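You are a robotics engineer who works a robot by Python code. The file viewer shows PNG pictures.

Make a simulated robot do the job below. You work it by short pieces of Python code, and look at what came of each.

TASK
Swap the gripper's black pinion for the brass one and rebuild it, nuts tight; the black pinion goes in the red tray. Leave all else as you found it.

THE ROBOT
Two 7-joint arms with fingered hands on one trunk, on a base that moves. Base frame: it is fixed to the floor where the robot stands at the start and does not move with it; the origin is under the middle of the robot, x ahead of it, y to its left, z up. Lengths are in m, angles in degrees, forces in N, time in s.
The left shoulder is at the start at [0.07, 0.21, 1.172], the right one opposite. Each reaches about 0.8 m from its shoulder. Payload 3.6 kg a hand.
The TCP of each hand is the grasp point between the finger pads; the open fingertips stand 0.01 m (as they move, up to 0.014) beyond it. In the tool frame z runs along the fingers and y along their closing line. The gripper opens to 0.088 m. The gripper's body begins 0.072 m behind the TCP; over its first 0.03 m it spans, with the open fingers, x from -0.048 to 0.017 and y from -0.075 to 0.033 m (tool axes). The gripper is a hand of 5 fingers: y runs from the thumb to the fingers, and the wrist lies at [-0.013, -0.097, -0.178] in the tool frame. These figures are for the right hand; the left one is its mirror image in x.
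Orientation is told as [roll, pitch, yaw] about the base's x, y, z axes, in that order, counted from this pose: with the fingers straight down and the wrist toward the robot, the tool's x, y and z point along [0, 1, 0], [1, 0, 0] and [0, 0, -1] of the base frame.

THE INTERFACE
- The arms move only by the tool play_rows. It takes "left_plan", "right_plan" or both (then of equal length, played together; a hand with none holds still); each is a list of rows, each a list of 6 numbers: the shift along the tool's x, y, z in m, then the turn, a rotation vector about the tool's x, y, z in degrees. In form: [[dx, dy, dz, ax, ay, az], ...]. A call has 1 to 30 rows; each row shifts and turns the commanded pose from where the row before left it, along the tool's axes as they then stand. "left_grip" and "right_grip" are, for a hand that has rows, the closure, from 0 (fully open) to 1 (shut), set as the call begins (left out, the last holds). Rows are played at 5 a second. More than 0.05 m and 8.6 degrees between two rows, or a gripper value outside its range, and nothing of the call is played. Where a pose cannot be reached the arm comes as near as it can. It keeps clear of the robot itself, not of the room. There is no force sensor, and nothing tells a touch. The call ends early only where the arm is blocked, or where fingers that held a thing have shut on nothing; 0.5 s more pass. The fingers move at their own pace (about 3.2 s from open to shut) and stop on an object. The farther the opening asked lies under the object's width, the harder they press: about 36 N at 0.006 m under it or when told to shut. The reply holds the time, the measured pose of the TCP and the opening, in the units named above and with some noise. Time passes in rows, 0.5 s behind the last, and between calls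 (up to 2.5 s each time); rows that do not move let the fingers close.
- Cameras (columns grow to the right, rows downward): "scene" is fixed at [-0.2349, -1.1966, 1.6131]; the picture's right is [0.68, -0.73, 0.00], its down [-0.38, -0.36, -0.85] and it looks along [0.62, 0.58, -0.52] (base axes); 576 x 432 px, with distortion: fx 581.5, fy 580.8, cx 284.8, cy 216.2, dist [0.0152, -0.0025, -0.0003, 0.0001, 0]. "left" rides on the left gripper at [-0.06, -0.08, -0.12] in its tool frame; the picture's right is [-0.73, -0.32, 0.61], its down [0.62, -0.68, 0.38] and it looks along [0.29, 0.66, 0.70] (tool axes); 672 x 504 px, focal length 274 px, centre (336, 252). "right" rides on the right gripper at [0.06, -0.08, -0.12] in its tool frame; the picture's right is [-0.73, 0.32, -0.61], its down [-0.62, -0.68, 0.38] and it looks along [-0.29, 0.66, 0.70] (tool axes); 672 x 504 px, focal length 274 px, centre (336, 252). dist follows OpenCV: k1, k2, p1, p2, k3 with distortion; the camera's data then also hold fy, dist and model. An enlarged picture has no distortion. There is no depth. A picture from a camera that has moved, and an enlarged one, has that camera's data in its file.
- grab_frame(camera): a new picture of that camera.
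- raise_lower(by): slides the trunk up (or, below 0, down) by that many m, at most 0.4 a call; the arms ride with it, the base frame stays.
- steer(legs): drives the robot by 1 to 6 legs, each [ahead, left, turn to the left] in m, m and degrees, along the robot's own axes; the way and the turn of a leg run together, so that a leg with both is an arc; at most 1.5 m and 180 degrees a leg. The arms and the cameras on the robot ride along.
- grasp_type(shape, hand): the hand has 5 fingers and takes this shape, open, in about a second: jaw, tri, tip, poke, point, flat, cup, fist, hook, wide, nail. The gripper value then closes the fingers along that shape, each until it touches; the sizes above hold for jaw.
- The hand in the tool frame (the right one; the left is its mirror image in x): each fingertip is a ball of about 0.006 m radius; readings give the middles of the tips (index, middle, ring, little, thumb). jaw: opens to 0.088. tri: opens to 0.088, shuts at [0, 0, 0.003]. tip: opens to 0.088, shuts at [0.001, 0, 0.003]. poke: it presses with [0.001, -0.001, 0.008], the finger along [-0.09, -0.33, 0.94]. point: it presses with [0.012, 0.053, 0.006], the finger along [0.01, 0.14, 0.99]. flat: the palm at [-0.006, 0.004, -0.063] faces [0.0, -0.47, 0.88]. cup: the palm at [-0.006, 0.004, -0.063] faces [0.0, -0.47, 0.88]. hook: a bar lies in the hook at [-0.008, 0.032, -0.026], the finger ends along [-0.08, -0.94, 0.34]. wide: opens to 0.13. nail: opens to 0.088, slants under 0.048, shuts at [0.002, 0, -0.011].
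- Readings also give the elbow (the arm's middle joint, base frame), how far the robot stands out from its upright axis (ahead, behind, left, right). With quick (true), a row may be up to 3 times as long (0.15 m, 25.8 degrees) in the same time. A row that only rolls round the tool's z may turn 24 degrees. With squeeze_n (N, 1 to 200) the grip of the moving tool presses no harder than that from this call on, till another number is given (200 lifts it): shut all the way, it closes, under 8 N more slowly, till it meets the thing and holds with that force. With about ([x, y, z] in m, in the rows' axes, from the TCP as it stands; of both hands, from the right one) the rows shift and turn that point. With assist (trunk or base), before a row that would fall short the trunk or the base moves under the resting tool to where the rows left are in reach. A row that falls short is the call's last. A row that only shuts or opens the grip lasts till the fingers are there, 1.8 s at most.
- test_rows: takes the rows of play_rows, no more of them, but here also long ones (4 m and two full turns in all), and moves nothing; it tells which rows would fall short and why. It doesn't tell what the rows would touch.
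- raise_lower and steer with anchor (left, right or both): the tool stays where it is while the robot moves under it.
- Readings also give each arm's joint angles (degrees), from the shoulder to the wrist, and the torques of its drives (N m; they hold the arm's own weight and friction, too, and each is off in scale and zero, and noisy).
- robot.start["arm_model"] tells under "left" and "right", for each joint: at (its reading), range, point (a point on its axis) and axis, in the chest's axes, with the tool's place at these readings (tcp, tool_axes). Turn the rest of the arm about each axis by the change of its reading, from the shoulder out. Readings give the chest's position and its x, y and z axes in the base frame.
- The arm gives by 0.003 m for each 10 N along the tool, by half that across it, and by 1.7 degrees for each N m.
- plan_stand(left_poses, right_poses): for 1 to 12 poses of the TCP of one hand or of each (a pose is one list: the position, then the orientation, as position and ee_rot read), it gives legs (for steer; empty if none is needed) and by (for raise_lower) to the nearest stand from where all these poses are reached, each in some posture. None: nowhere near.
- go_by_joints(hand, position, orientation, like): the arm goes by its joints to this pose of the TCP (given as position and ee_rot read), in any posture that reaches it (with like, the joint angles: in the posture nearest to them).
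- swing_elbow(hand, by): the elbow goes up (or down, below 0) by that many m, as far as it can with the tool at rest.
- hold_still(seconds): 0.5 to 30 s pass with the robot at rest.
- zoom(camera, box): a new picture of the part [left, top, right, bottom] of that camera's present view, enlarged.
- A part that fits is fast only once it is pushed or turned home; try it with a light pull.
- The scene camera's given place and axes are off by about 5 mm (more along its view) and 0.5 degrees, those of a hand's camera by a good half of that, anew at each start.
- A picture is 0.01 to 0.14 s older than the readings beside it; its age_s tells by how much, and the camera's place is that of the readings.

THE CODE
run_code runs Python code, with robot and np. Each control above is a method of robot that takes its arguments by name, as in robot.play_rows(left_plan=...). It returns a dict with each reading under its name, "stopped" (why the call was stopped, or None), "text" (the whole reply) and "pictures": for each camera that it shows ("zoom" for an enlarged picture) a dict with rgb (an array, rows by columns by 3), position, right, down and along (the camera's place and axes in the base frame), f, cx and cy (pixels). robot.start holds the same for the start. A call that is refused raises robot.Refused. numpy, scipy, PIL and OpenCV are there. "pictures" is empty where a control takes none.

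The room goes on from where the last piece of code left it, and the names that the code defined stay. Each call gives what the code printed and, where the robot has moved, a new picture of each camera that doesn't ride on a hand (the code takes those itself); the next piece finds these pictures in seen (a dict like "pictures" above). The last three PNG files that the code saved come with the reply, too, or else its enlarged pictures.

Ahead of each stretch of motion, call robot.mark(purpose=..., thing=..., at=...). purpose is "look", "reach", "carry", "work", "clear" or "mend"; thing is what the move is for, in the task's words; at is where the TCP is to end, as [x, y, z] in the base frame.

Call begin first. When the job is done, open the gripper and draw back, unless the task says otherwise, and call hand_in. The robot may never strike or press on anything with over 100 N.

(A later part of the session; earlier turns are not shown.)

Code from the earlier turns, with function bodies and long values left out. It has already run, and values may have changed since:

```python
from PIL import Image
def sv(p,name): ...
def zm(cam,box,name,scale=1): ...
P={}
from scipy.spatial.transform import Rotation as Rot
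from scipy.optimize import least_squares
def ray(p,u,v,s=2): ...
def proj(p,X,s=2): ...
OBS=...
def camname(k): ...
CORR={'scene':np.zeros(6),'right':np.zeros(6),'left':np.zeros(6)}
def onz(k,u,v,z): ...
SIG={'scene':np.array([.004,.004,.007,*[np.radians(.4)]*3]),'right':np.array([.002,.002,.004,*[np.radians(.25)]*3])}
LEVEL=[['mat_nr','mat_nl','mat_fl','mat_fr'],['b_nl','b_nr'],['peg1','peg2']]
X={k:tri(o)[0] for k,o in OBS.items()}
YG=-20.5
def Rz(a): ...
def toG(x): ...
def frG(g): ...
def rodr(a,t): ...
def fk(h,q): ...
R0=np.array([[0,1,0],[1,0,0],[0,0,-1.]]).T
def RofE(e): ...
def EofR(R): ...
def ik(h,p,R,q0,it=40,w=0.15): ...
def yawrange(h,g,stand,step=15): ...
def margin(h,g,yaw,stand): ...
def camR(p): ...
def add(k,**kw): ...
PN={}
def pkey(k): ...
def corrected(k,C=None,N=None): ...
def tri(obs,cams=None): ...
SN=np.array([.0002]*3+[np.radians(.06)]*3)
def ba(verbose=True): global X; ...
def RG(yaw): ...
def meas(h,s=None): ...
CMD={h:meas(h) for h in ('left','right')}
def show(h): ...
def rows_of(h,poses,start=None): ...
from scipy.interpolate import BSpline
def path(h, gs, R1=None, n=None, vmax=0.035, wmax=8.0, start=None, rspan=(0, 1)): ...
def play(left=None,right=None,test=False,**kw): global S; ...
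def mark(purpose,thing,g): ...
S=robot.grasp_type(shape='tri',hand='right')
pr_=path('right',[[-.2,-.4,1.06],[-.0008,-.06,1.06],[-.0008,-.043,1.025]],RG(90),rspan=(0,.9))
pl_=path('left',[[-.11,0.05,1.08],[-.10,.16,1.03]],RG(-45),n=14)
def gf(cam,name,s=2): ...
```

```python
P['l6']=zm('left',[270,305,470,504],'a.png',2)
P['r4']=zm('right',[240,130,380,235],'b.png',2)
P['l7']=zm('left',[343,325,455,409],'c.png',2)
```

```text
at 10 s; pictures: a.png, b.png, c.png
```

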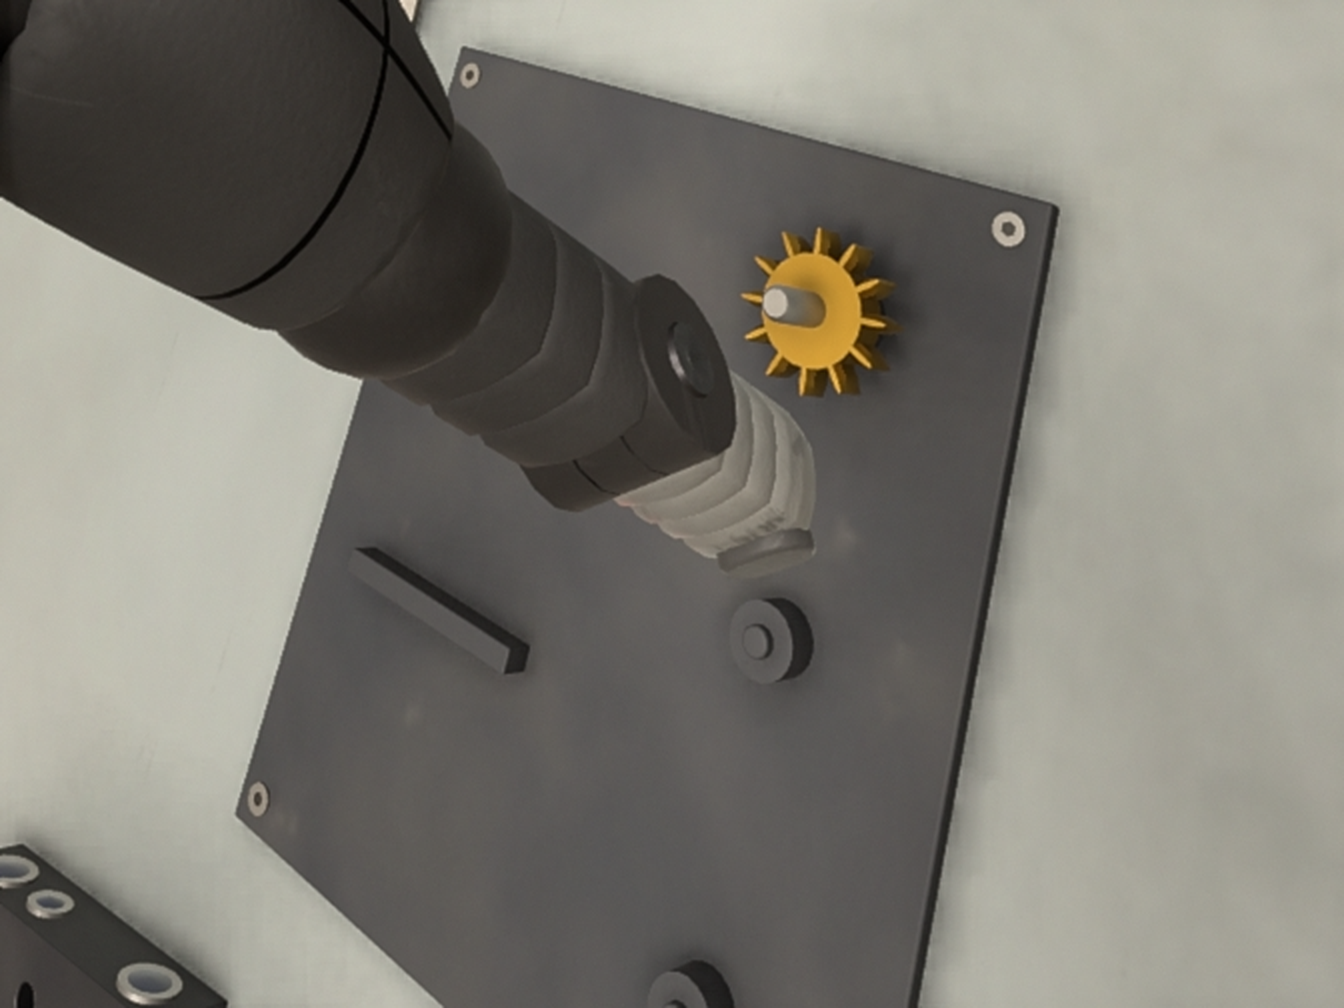

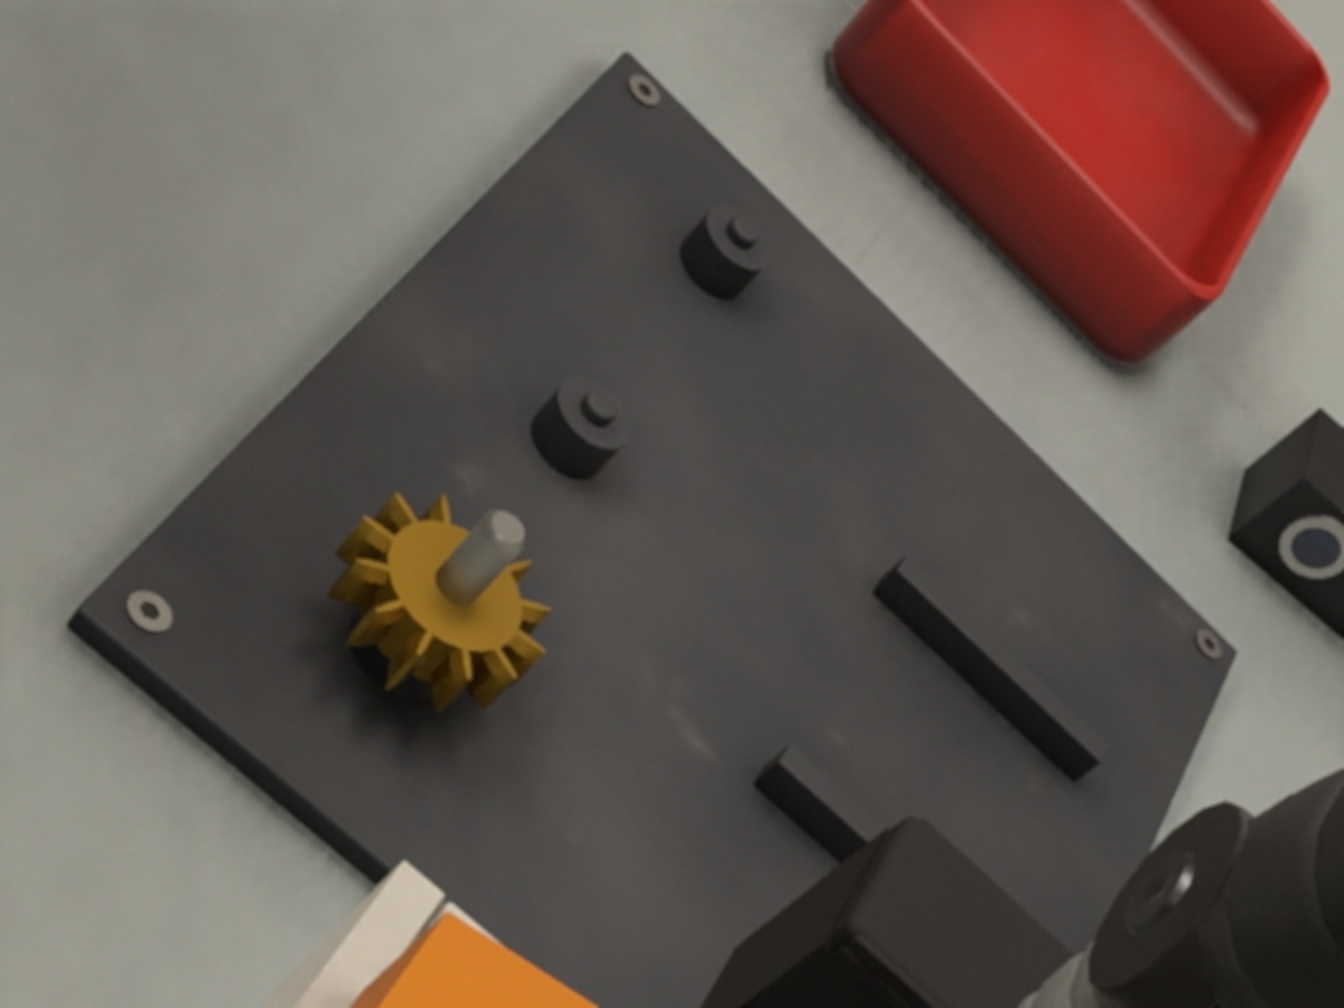

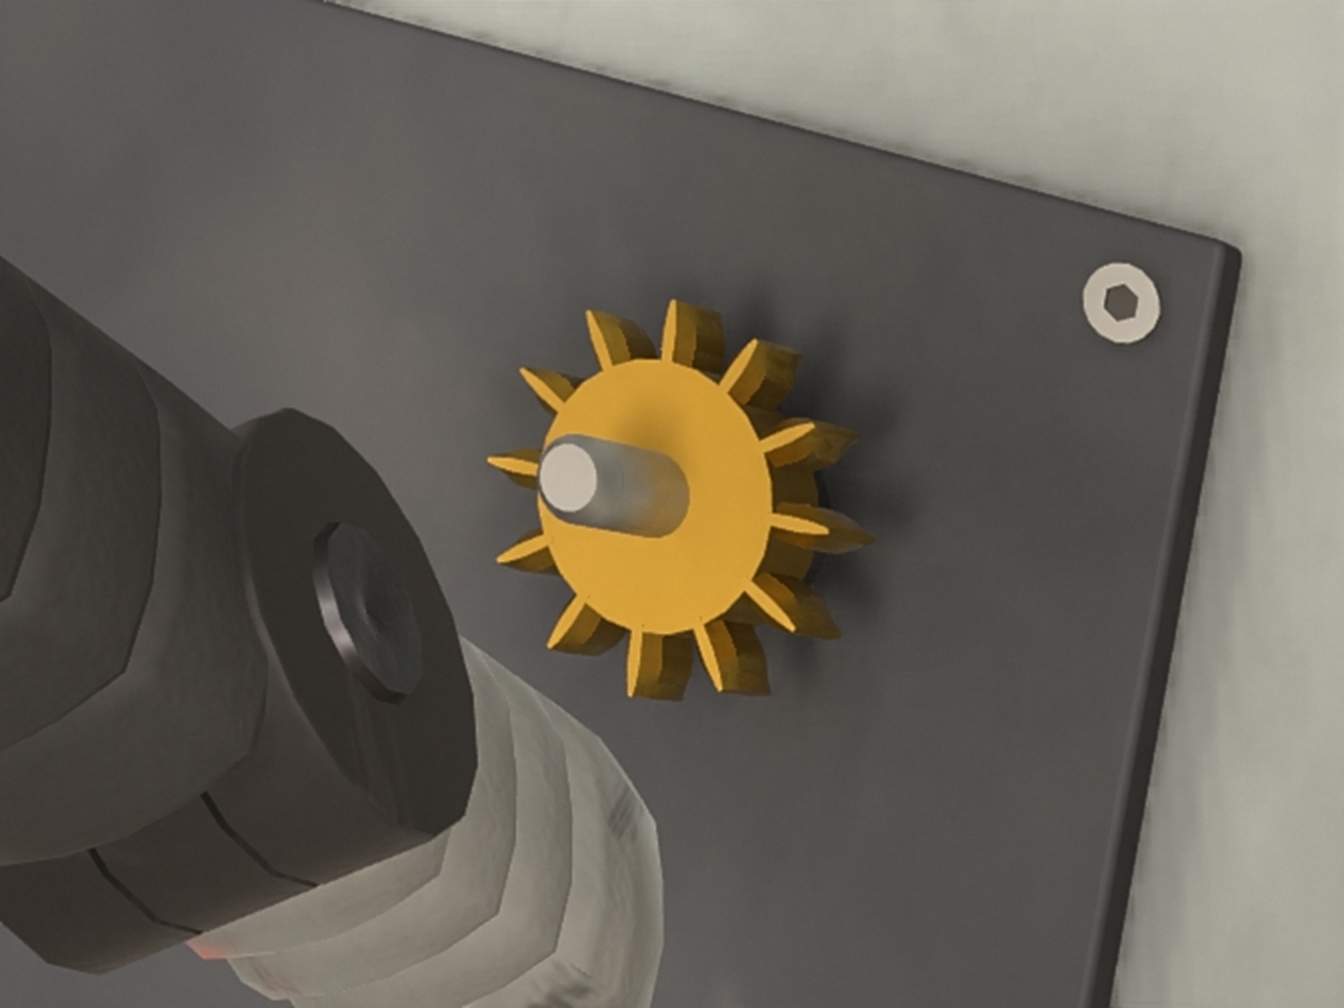

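```python
add('r3',nutN=(595.5,238),shaft=(791,404),cov_nl=(569,146),cov_nr=(432,304),b_nr=(275,614),h_nl=(804,46),h_nr=(287,738),fL_a=(825,73),fL_b=(778,137),fL_c=(740,173),fR_b=(697,770),fR_c=(649,781),fR_d=(779,820),padR_b=(704,541),padL_b=(937,146),nutF=(992,536))
add('l4',nutN=(753,435),shaft=(581,487),cov_nl=(823,556),cov_nr=(865,381),b_nr=(959,467),b_nl=(872.5,863),h_nl=(660,856),h_nr=(832,188),fL_a=(612,727),fL_b=(639,636),fL_c=(683,682),padL_a=(447,569),padL_b=(469,499),padR_a=(557,216),padR_b=(577,153))
add('l5',fp_fl=(394,873),fp_nl=(669.5,792),fp_nr=(858,100),t1_b=(549,683),t1_c=(566,624),t2_b=(656,315),t2_c=(672,259))
add('l6',mat_nr=(1008.5,228.5),mat_fr=(469.5,75),mat_fl=(258,799),peg2=(755.5,640.5))
add('l7',bp_top=(568,477.5))
add('r4',mat_nr=(150,611),mat_nl=(645,89.5),mat_fl=(1209,643),peg1=(745,229),peg2=(601,404),bp_top=(507,528))
OBS['h_fr']=[o for o in OBS['h_fr'] if o[0]!='r0']
SN=np.array([.0001]*3+[np.radians(.02)]*3); PN.clear()
ba()
```

```text
scene [-0.8322 -0.3375 -0.949 ] [ 0.2936  0.0226 -0.4375] sd [0.99 1.65 1.22]
right [-0.0914  0.7303  1.5362] [ 0.0415 -0.1682  0.1879] sd [1.05 0.7  1.23]
left [ 0.7025 -2.5298 -0.7455] [-0.1258  0.16    0.1013] sd [1.05 0.71 1.23]
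pose noise rms 0.9785126432326307
mat_nr [-81.4 161.1 826.4] [0.12 0.16 0.16 0.4  0.13 0.08]
mat_nl [-81.6 354.8 826.7] [0.14 0.19 0.41 0.2  0.03]
mat_fl [ 82.2 355.1 826.6] [0.07 0.18 0.34 0.21 0.24 0.1 ]
mat_fr [ 82.6 161.3 826.5] [0.03 0.19 0.2 ]
peg1 [-49.6 327.9 837.6] [0.25 0.12 0.17 0.36 0.2 ]
peg2 [-49.6 258.  837.6] [0.18 0.13 0.07 0.29 0.16 0.27]
bp_top [-49.6 190.1 862.2] [0.48 0.2  0.49 0.24 0.21 0.14]
nutN [-47.6  -1.9 930.9] [0.04 0.35 0.17 0.28]
shaft [  0.7  -1.3 923.2] [0.54 0.58 0.15 0.12]
cov_nl [-61.1  18.9 916.5] [0.08 0.33 0.19 0.24]
cov_nr [-61.2 -22.6 916.2] [0.31 0.57 0.03 0.36]
cov_fr [ 60.2 -24.3 918.8] [0.31 0.31]
b_nl [-45.5  54.4 833.2] [0.05 0.13 0.09]
b_nr [-45.6 -57.6 833.2] [0.17 0.43 0.13 0.26 0.26]
h_nl [-36.4  82.9 909.3] [0.2  0.49 0.09 0.34 0.26]
h_nr [-36.5 -86.9 908.8] [0.3  0.15 0.66 0.31 0.33]
h_fr [ 37.2 -86.4 908.2] [0.14 0.14]
fL_a [-31.4  63.3 929.8] [0.41 0.5  0.27 0.05 0.2 ]
fL_b [-31.7  42.8 929.8] [0.44 0.13 0.35 0.66 0.25]
fL_c [-31.2  43.1 909.7] [0.05 0.27 0.24 0.24]
fR_b [ 16.3 -66.9 929.6] [0.4  0.34 0.7  0.16]
fR_c [ 16.6 -66.7 909. ] [0.31 0.22 0.11]
fR_d [ 32.5 -66.5 929.5] [0.39 0.79 0.42 0.31]
padL_a [-12.8  48.1 969.6] [0.19 0.25 0.2 ]
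padL_b [-12.6  32.5 969.3] [0.21 0.06 0.24 0.12]
padL_c [ 13.5  32.2 969.8] [0.5 0.5]
padR_a [-12.6 -36.  969.5] [0.22 0.25 0.19]
padR_b [-12.6 -52.2 969.6] [0.2  0.17 0.2  0.06]
fp_fl [  97.3 -194.3  826.7] [0.1  0.19 0.12]
fp_nl [  43.4 -194.3  826.6] [0.06 0.1  0.06]
fp_fr [  97.6 -347.9  826.4] [0.01 0.01]
fp_nr [  43.5 -348.   826.7] [0.09 0.1  0.08]
t1_b [  75.6 -229.5  826.1] [0.19 0.14 0.09]
t2_b [  75.6 -314.3  826.1] [0.1  0.04 0.1 ]
t1_c [  76.1 -243.1  825.8] [0.08 0.06 0.13]
t2_c [  75.9 -328.   825.9] [0.22 0.25 0.19]
at 10 s; pictures: none, as the robot has not moved
```

```python
MS=[]
Mx=np.diag([-1.,1,1])
def addms(h,pic,s):
    p,R=meas(h,s); t=R.T@(pic['position']-p); M=R.T@camR(pic)
    if h=='left': t=Mx@t; M=Mx@M@Mx
    MS.append((t,M))
addms('right',P['r3'],S);addms('left',P['l4'],S);addms('right',P['r0'],robot.start);addms('left',P['l0'],robot.start)
def mount(h):
    t=np.mean([m[0] for m in MS],0); M=Rot.from_matrix([m[1] for m in MS]).mean().as_matrix()
    return (Mx@t,Mx@M@Mx) if h=='left' else (t,M)
def tcp_of(h,pic):
    t,M=mount(h); R=camR(pic)@M.T; return pic['position']-R@t,R
TC={}
def show(h):
    pic=robot.grab_frame(camera=h)['pictures'][h]; addms(h,pic,S); P[h[0]+'_now']=pic
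    p,R=TC[h]=tcp_of(h,pic); pc,Rc=CMD[h]
    print(h,'G',np.round(toG(p)*1000,1),np.round(EofR(Rz(-YG)@R),1),'err',np.round((p-pc)@Rz(YG)*1000,1),np.round(np.degrees(Rot.from_matrix(R@Rc.T).as_rotvec())@Rz(YG),1),'w',S[h+'_width'],'q',np.round(S[h+'_joint angles']).astype(int).tolist(),'tq',S[h+'_joint torques'],'t',S['clock'],S['stopped'])
def sync(h): CMD[h]=TC[h]
for h in ('left','right'): show(h); sync(h)
p,R=TC['right']; print(proj(corrected('r3'),np.array(S['right_fingertips'])@R.T+p))
p,R=TC['left']; print(proj(corrected('l4'),np.array(S['left_fingertips'])@R.T+p))
def look(cam,g,size,name,key=None):
    # enlarged picture centred on assembly-frame point g, about size metres wide
    if cam=='scene': k='s_now'; P[k]=robot.start['pictures']['scene']; W,H=576,432
    else: k=cam[0]+'_now'; P[k]=robot.grab_frame(camera=cam)['pictures'][cam]; W,H=672,504
    c=corrected(k); x=frG(g); u,v=proj(c,x,1); w=min(W,max(W/6,size*c['f']/((x-c['position'])@c['along']))); hh=w*.75
    l=float(np.clip(u-w/2,0,W-w)); t=float(np.clip(v-hh/2,0,H-hh))
    key=key or cam[0]+'_z'; P[key]=zm(cam,[int(l),int(t),int(l+w),int(t+hh)],name,2); return key
play(right=path('right',[[.0012,-.0437,.983]],RG(90),vmax=.015),right_grip=0.68)
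look('right',[0,-.044,.975],.09,'a.png'); look('left',[0,-.044,.975],.12,'b.png'); look('scene',[0,-.044,.975],.1,'c.png')
print(S['right_fingertips'])
```

```text
left G [ -99.9  157.9 1029.4] [  0.1  -0.2 -44.9] err [ 0.1 -2.1 -0.6] [-0.  -0.2  0.1] w 0.088 q [125, 84, -117, 137, 92, -56, 9] tq [7.78, -4.03, 7.61, -1.5, -0.27, 0.6, 0.27] t 10.3 None
right G [  -0.5  -44.9 1026.8] [-0.3 -0.2 90. ] err [ 0.3 -1.9  1.8] [ 0.2 -0.3  0. ] w 0.038 q [86, 27, -78, 94, 102, -66, -26] tq [14.26, 0.56, 5.93, 0.12, 0.33, 0.34, -0.02] t 10.3 None
[[1033.6804  266.7454]
 [1115.7111  330.8017]
 [1451.6629  497.4517]
 [1587.5573  556.4024]
 [ 925.4229  651.923 ]]
[[ 355.3639  799.3707]
 [ 276.6553  868.2788]
 [ 189.5912  921.6048]
 [  32.534   947.8026]
 [ 648.4217 1601.1553]]
right G [  0.6 -43.9 983.1] [-0.1  0.1 90. ] err [-0.6 -0.2  0.1] [-0.1 -0.1 -0. ] w 0.0288 q [82, 28, -80, 94, 99, -63, -28] tq [14.33, 0.53, 5.71, 0.48, 0.28, 0.39, -0.03] t 11.7 None
[[0.0071, 0.0198, 0.003], [-0.0071, 0.0199, 0.0036], [-0.0207, -0.0055, -0.0451], [-0.0299, -0.007, -0.0521], [0.0002, -0.0205, 0.0026]]
at 12 s; pictures: scene, a.png, b.png, c.png
```

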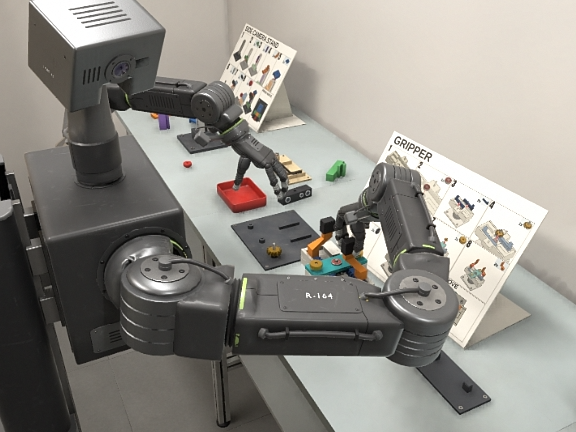

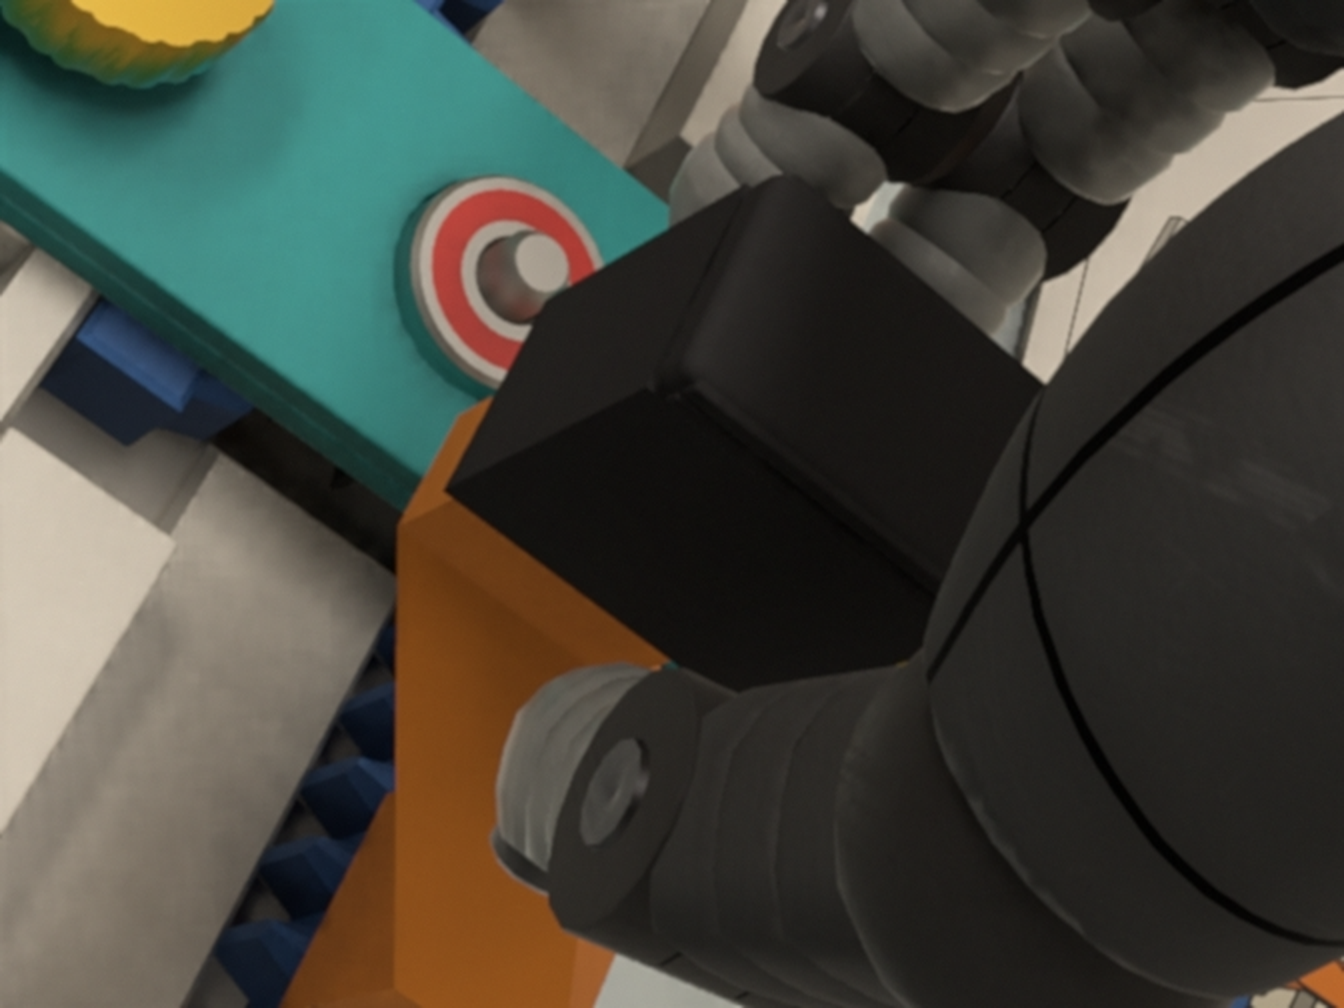

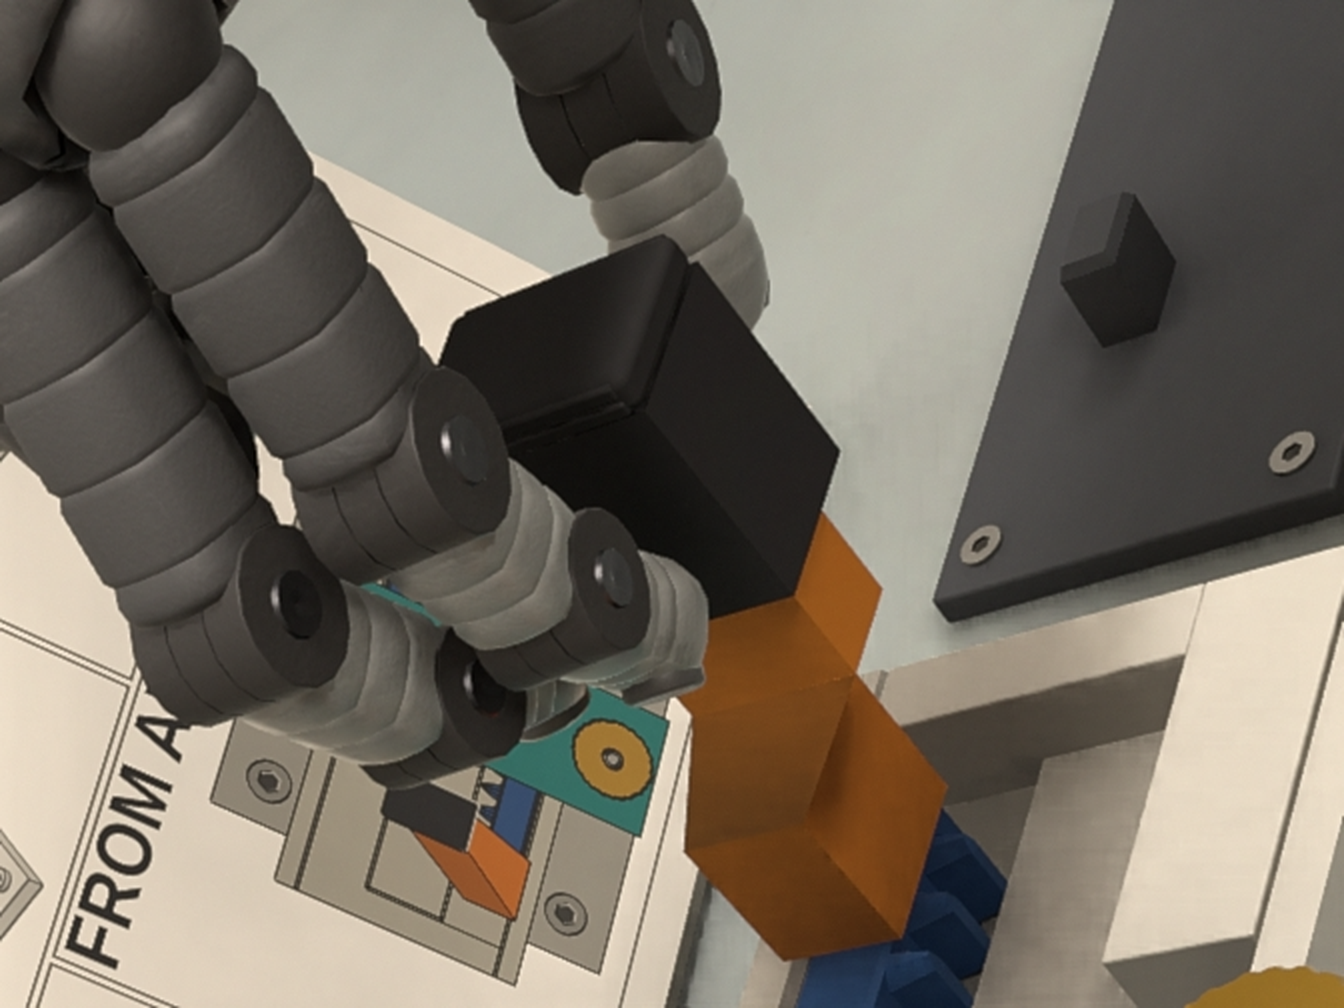

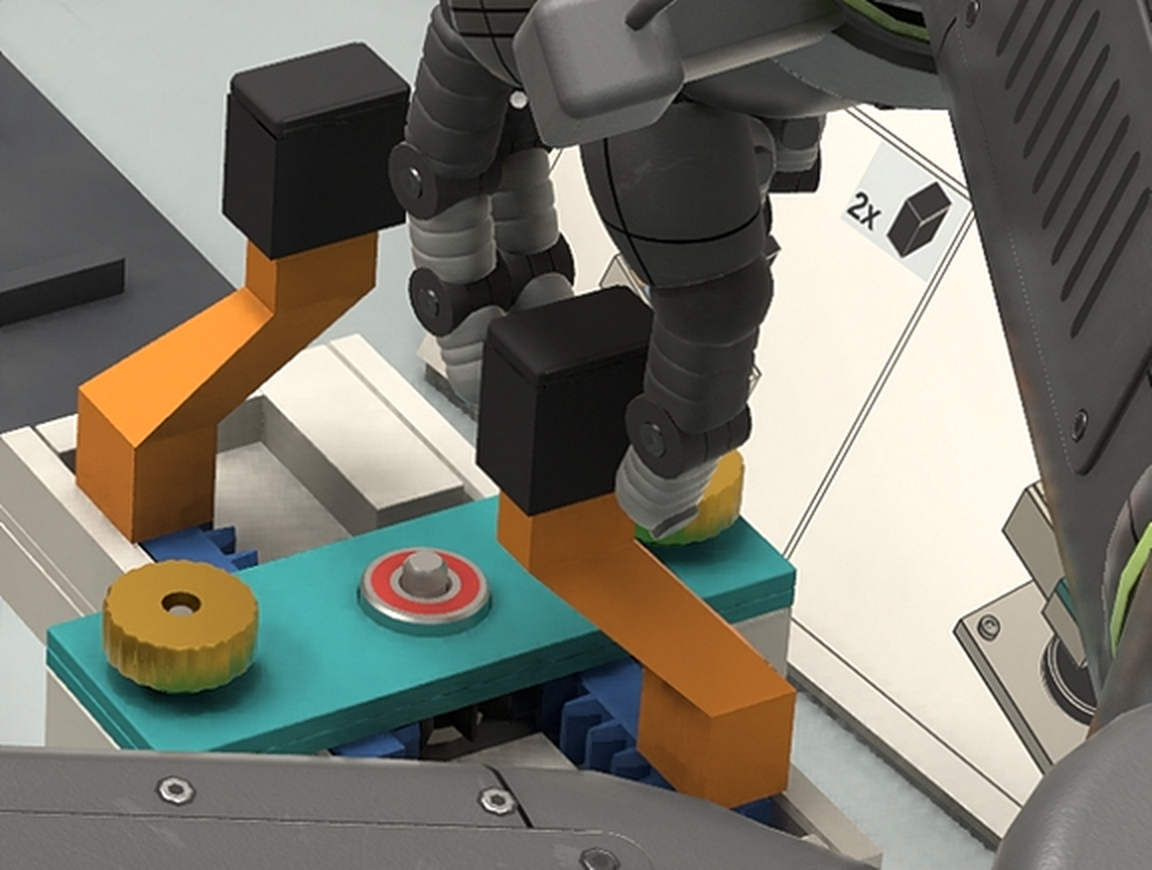

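```python
P['r5']=P['r_z'];P['l8']=P['l_z'];P['s5']=P['s_z']
add('r5',shaft=(541,262),padR_b=(446,489),padR_a=(549,299))
def hold(h,n=1): return [CMD[h]]*n
play(right=hold('right',1),right_grip=1.0,squeeze_n=30)
print(S['right_fingertips'])
look('right',[0,-.044,.975],.09,'a.png'); look('left',[0,-.044,.975],.12,'b.png'); look('scene',[0,-.044,.975],.1,'c.png')
```

```text
right G [  0.5 -44.  982.9] [-0.1  0.  90. ] err [-0.7 -0.3 -0.1] [-0.  -0.1  0. ] w 0.0104 q [81, 28, -80, 94, 99, -63, -28] tq [14.43, -0.06, 5.94, 0.11, 0.26, 0.35, -0.04] t 13.6 None
[[0.0056, 0.0117, 0.0029], [-0.0075, 0.0107, 0.0028], [-0.0215, -0.0058, -0.0519], [-0.0301, -0.0066, -0.0574], [0.0006, -0.0112, 0.0022]]
at 14 s; pictures: scene, a.png, b.png, c.png
```

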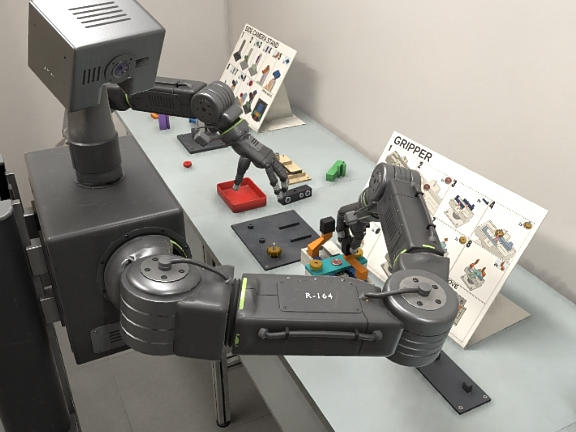

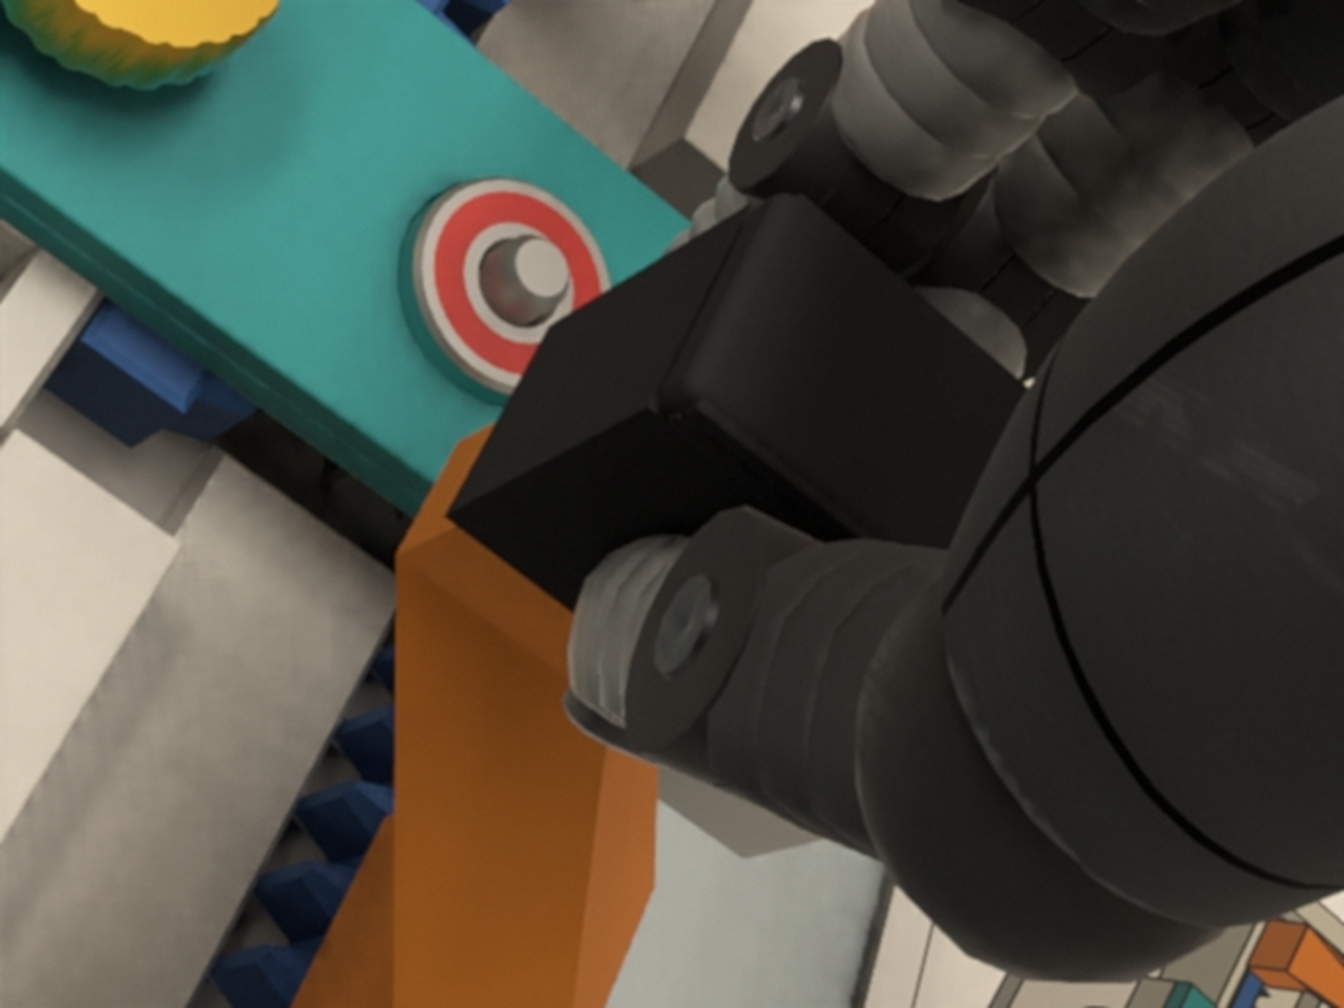

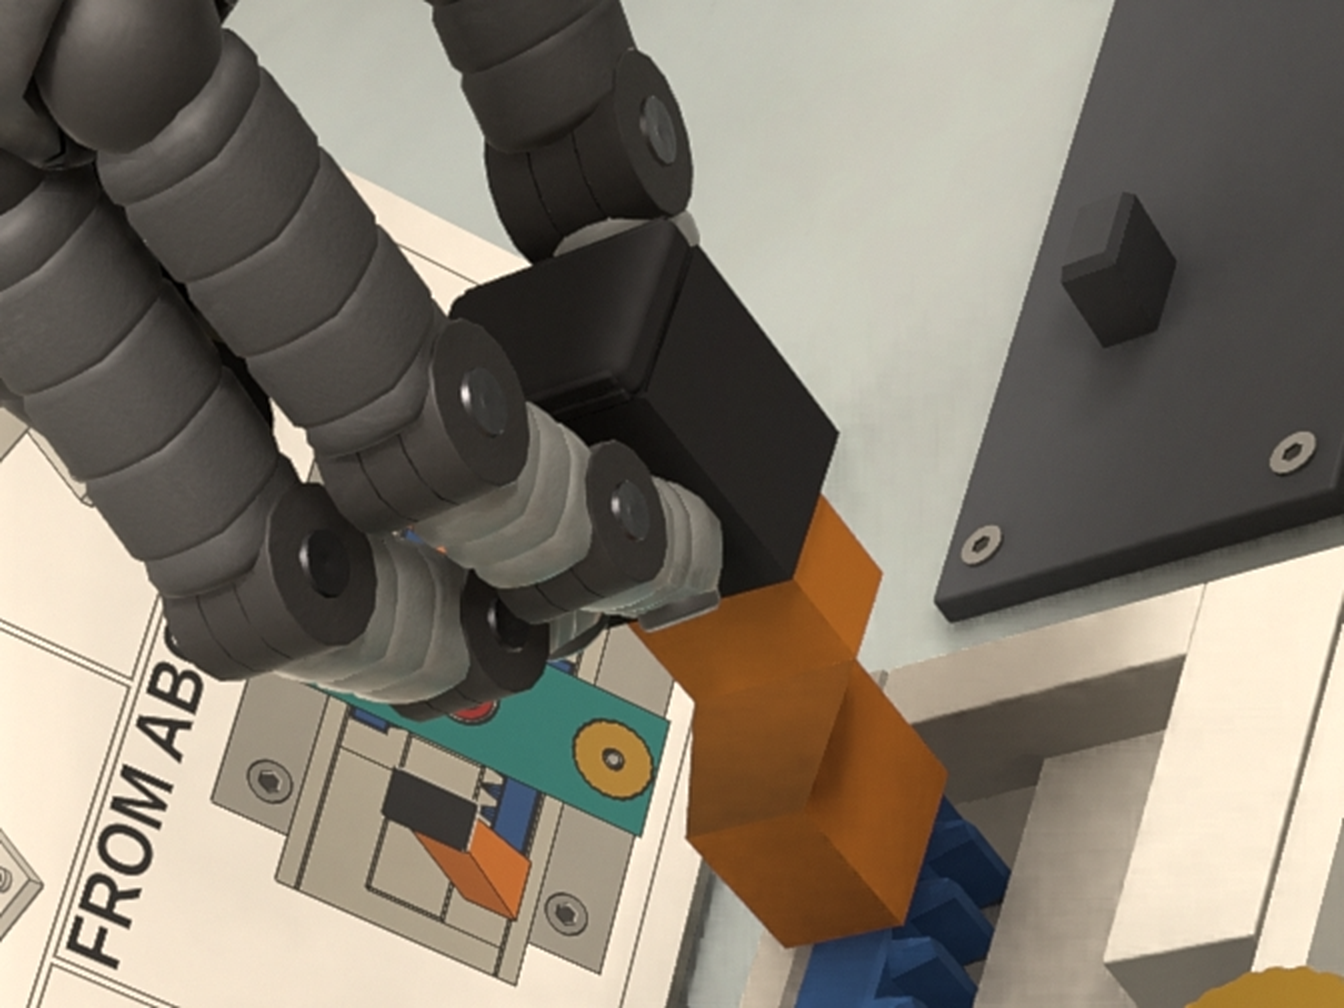

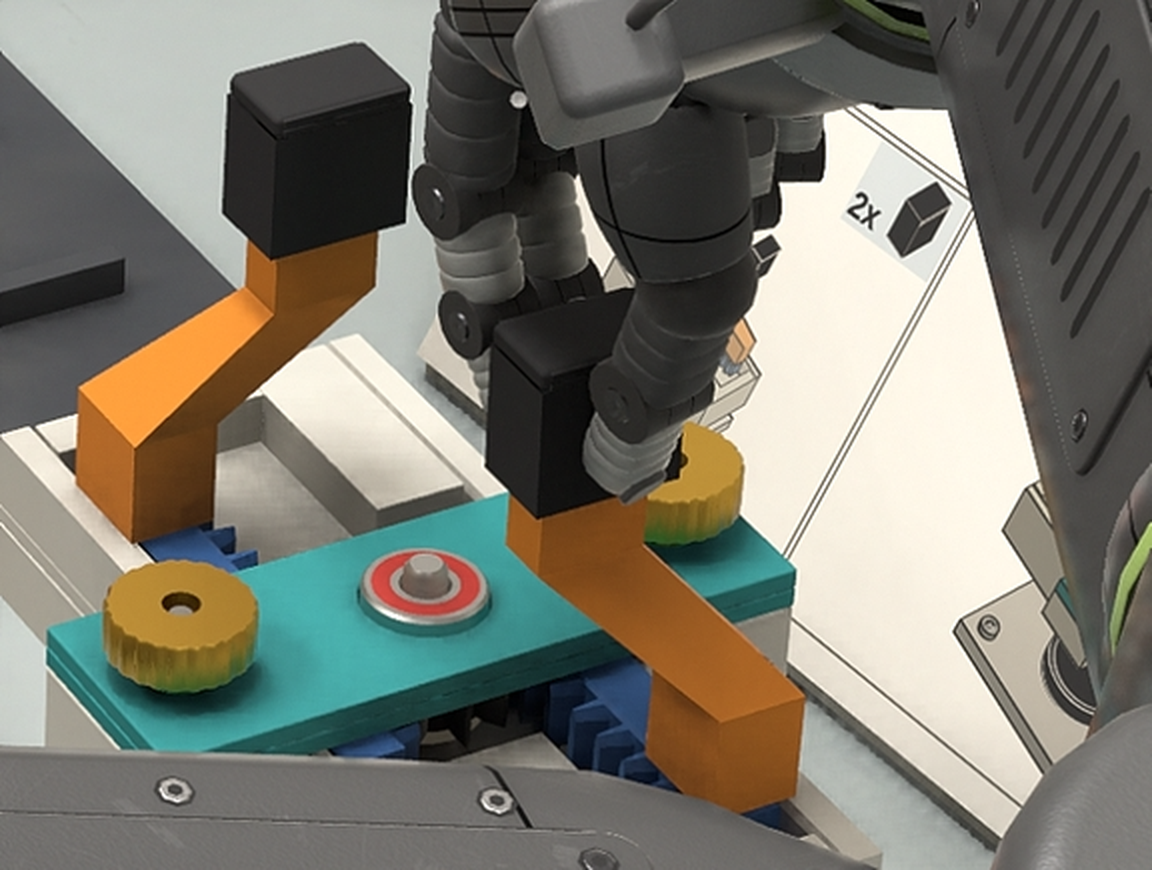

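```python
P['r6']=P['r_z'];P['l9']=P['l_z'];P['s6']=P['s_z']
def tg(*obs):
    x,r=tri(obs); g=toG(x); print(np.round(g*1000,1),np.round(np.linalg.norm(r,axis=1)*1000,2)); return g
tg(('r5',446,489),('l8',840,451),('s5',529,516)); tg(('r6',447,515),('l9',839,432),('s6',538,519))
tg(('l8',901,938),('s5',639,750)); tg(('l9',903,925),('s6',646,755))
def cg(h): return toG(CMD[h][0])
def rel(h,d,**kw): return path(h,[cg(h)+np.array(d)],**kw)
GR_R=TC['right']
mark('work',"gripper's right finger",cg('right')+[0,0,.03])
play(right=rel('right',[0,0,.006],n=4))
look('right',[0.01,-.05,.95],.11,'a.png'); look('left',[0.01,-.05,.95],.13,'b.png'); look('scene',[0,-.044,.975],.1,'c.png')
```

```text
[-13.3 -51.1 970.1] [0.77 0.25 0.74]
[-12.8 -52.9 970.6] [0.79 0.27 0.77]
[ 15.9 -46.2 909.7] [0.16 0.16]
[ 16.2 -47.9 909.8] [0.19 0.19]
right G [ -0.2 -43.2 985.7] [-0.  -0.  89.9] err [-1.4  0.5 -3.3] [ 0.  -0.  -0.1] w 0.0104 q [82, 27, -79, 94, 99, -64, -28] tq [15.4, -0.49, 6.31, 0.62, 0.36, 0.44, 0.03] t 14.8 None
at 15 s; pictures: scene, a.png, b.png, c.png
```

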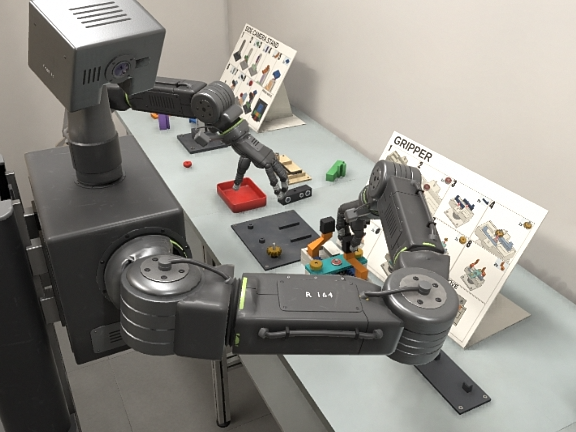

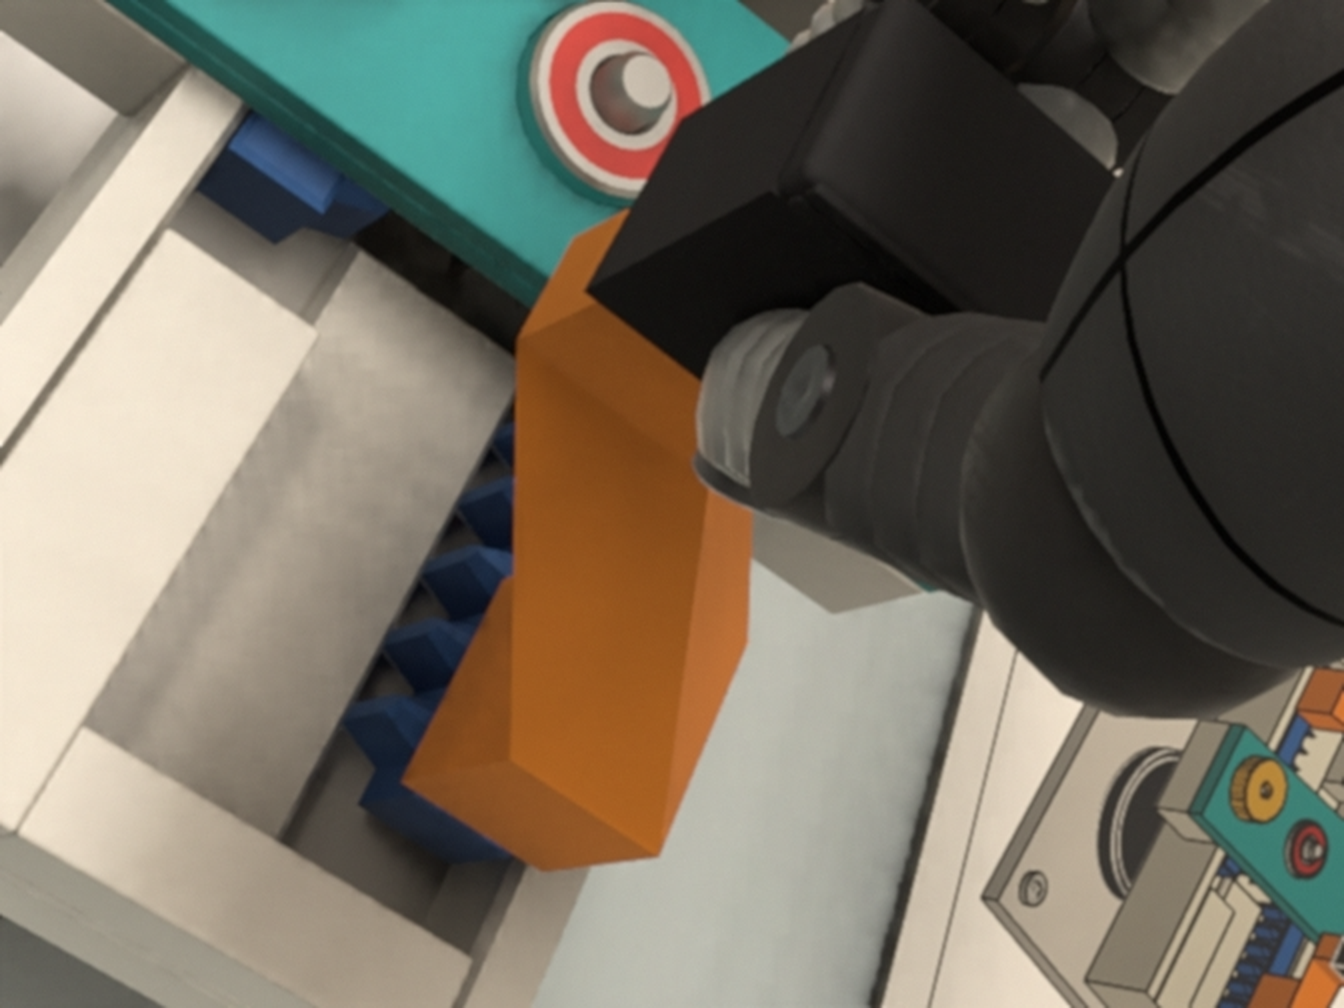

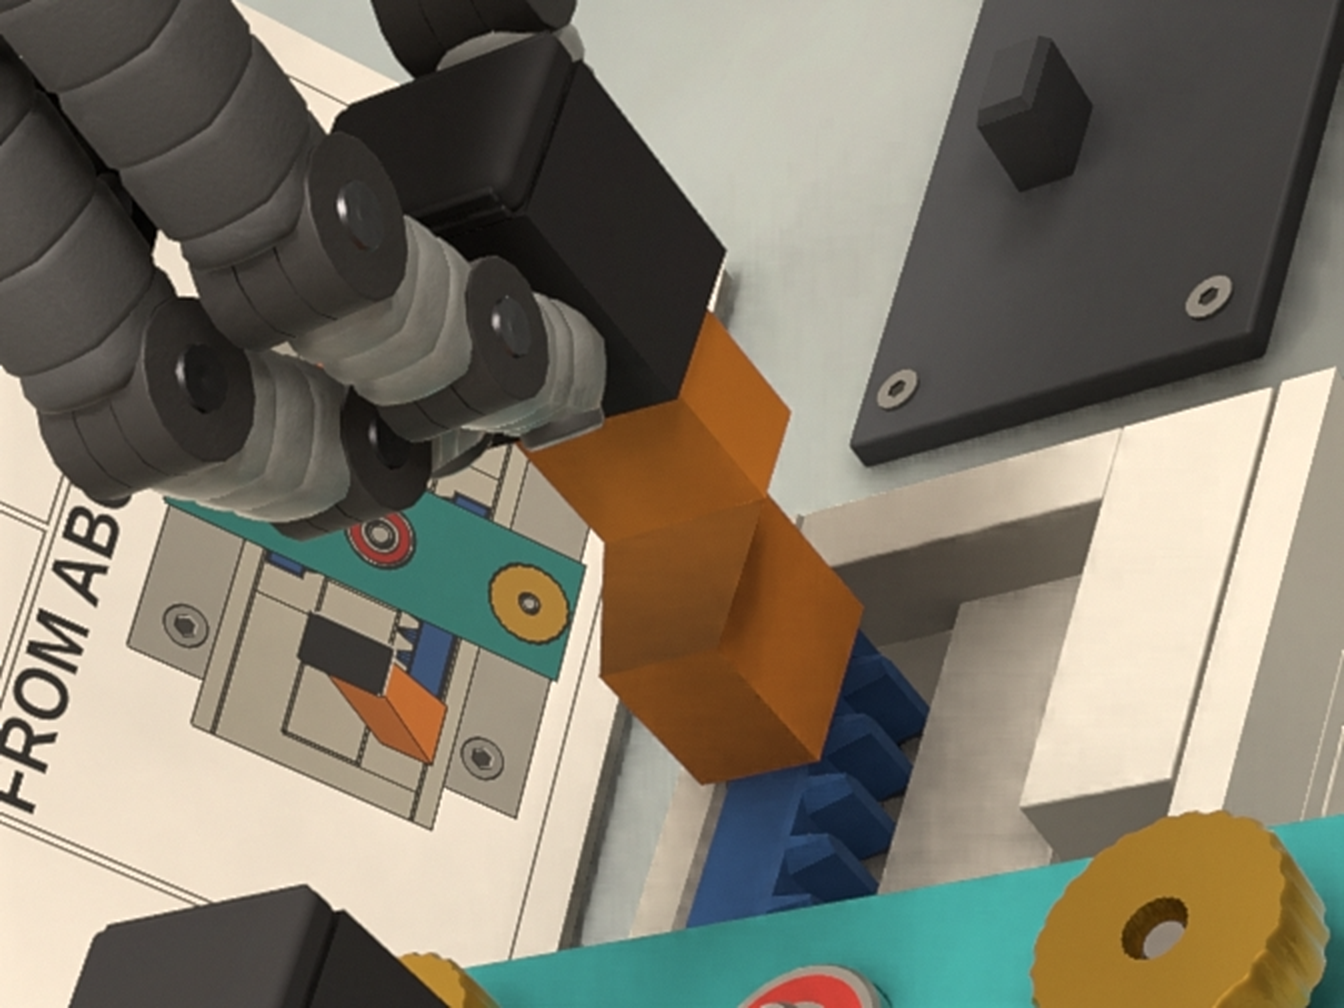

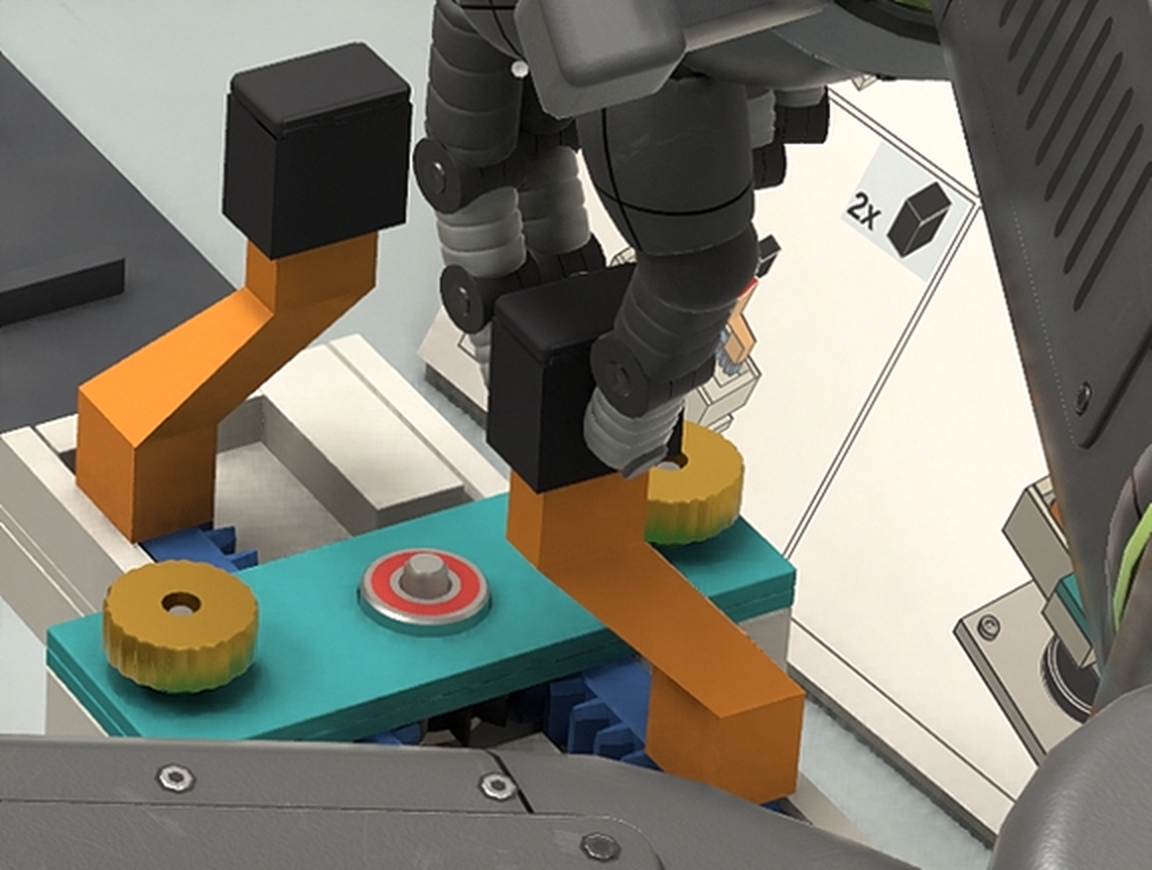

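```python
print(toG(tcp_of('right',P['r_z'])[0])*1000, toG(S['right_position'])*1000,S['right_fingertips'],S['chest position'])
show('right')
tg(('r_z',586,291),('l_z',726,250),('s_z',538,493))
tg(('l_z',726,250),('s_z',538,493))
tg(('l9',839,432),('s6',538,519))
tg(('l_z',820,762),('s_z',646,752))
print('shaft in r_z',proj(corrected('r_z'),X['shaft']),(647,80))
print('shaft in r6',proj(corrected('r6'),X['shaft']),(541,267))
print('shaft in r5',proj(corrected('r5'),X['shaft']),(541,262))
print('fp in l_z',proj(corrected('l_z'),X['fp_fl']),(897,388))
print(P['s_z']['f']*2/np.linalg.norm(P['s_z']['position']-P['r_z']['position']))
```

```text
[ -0.2362 -43.2381 985.7365] [  0.8862 -43.6116 988.4   ] [[0.0056, 0.0117, 0.0029], [-0.0075, 0.0107, 0.0028], [-0.0213, -0.0049, -0.0547], [-0.0315, -0.0049, -0.059], [0.0006, -0.0112, 0.0022]] [0.0669, -0.5069, 1.1695]
right G [ -0.1 -43.3 986. ] [-0.  -0.  89.9] err [-1.3  0.4 -3. ] [ 0.  -0.  -0.1] w 0.0104 q [82, 27, -79, 94, 99, -64, -28] tq [15.4, -0.49, 6.31, 0.62, 0.36, 0.44, 0.03] t 14.8 None
[-13.2 -52.4 974.9] [1.14 0.7  0.73]
[-12.4 -52.7 974.8] [0.23 0.23]
[-12.6 -53.6 970.3] [0.22 0.22]
[ 15.8 -48.2 910.7] [0.08 0.08]
shaft in r_z [662.0258  95.132 ] (647, 80)
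shaft in r6 [538.7848 280.0179] (541, 267)
shaft in r5 [535.1944 279.2903] (541, 262)
fp in l_z [898.2511 394.9358] (897, 388)
7136.983410625449
at 15 s; pictures: none, as the robot has not moved
```

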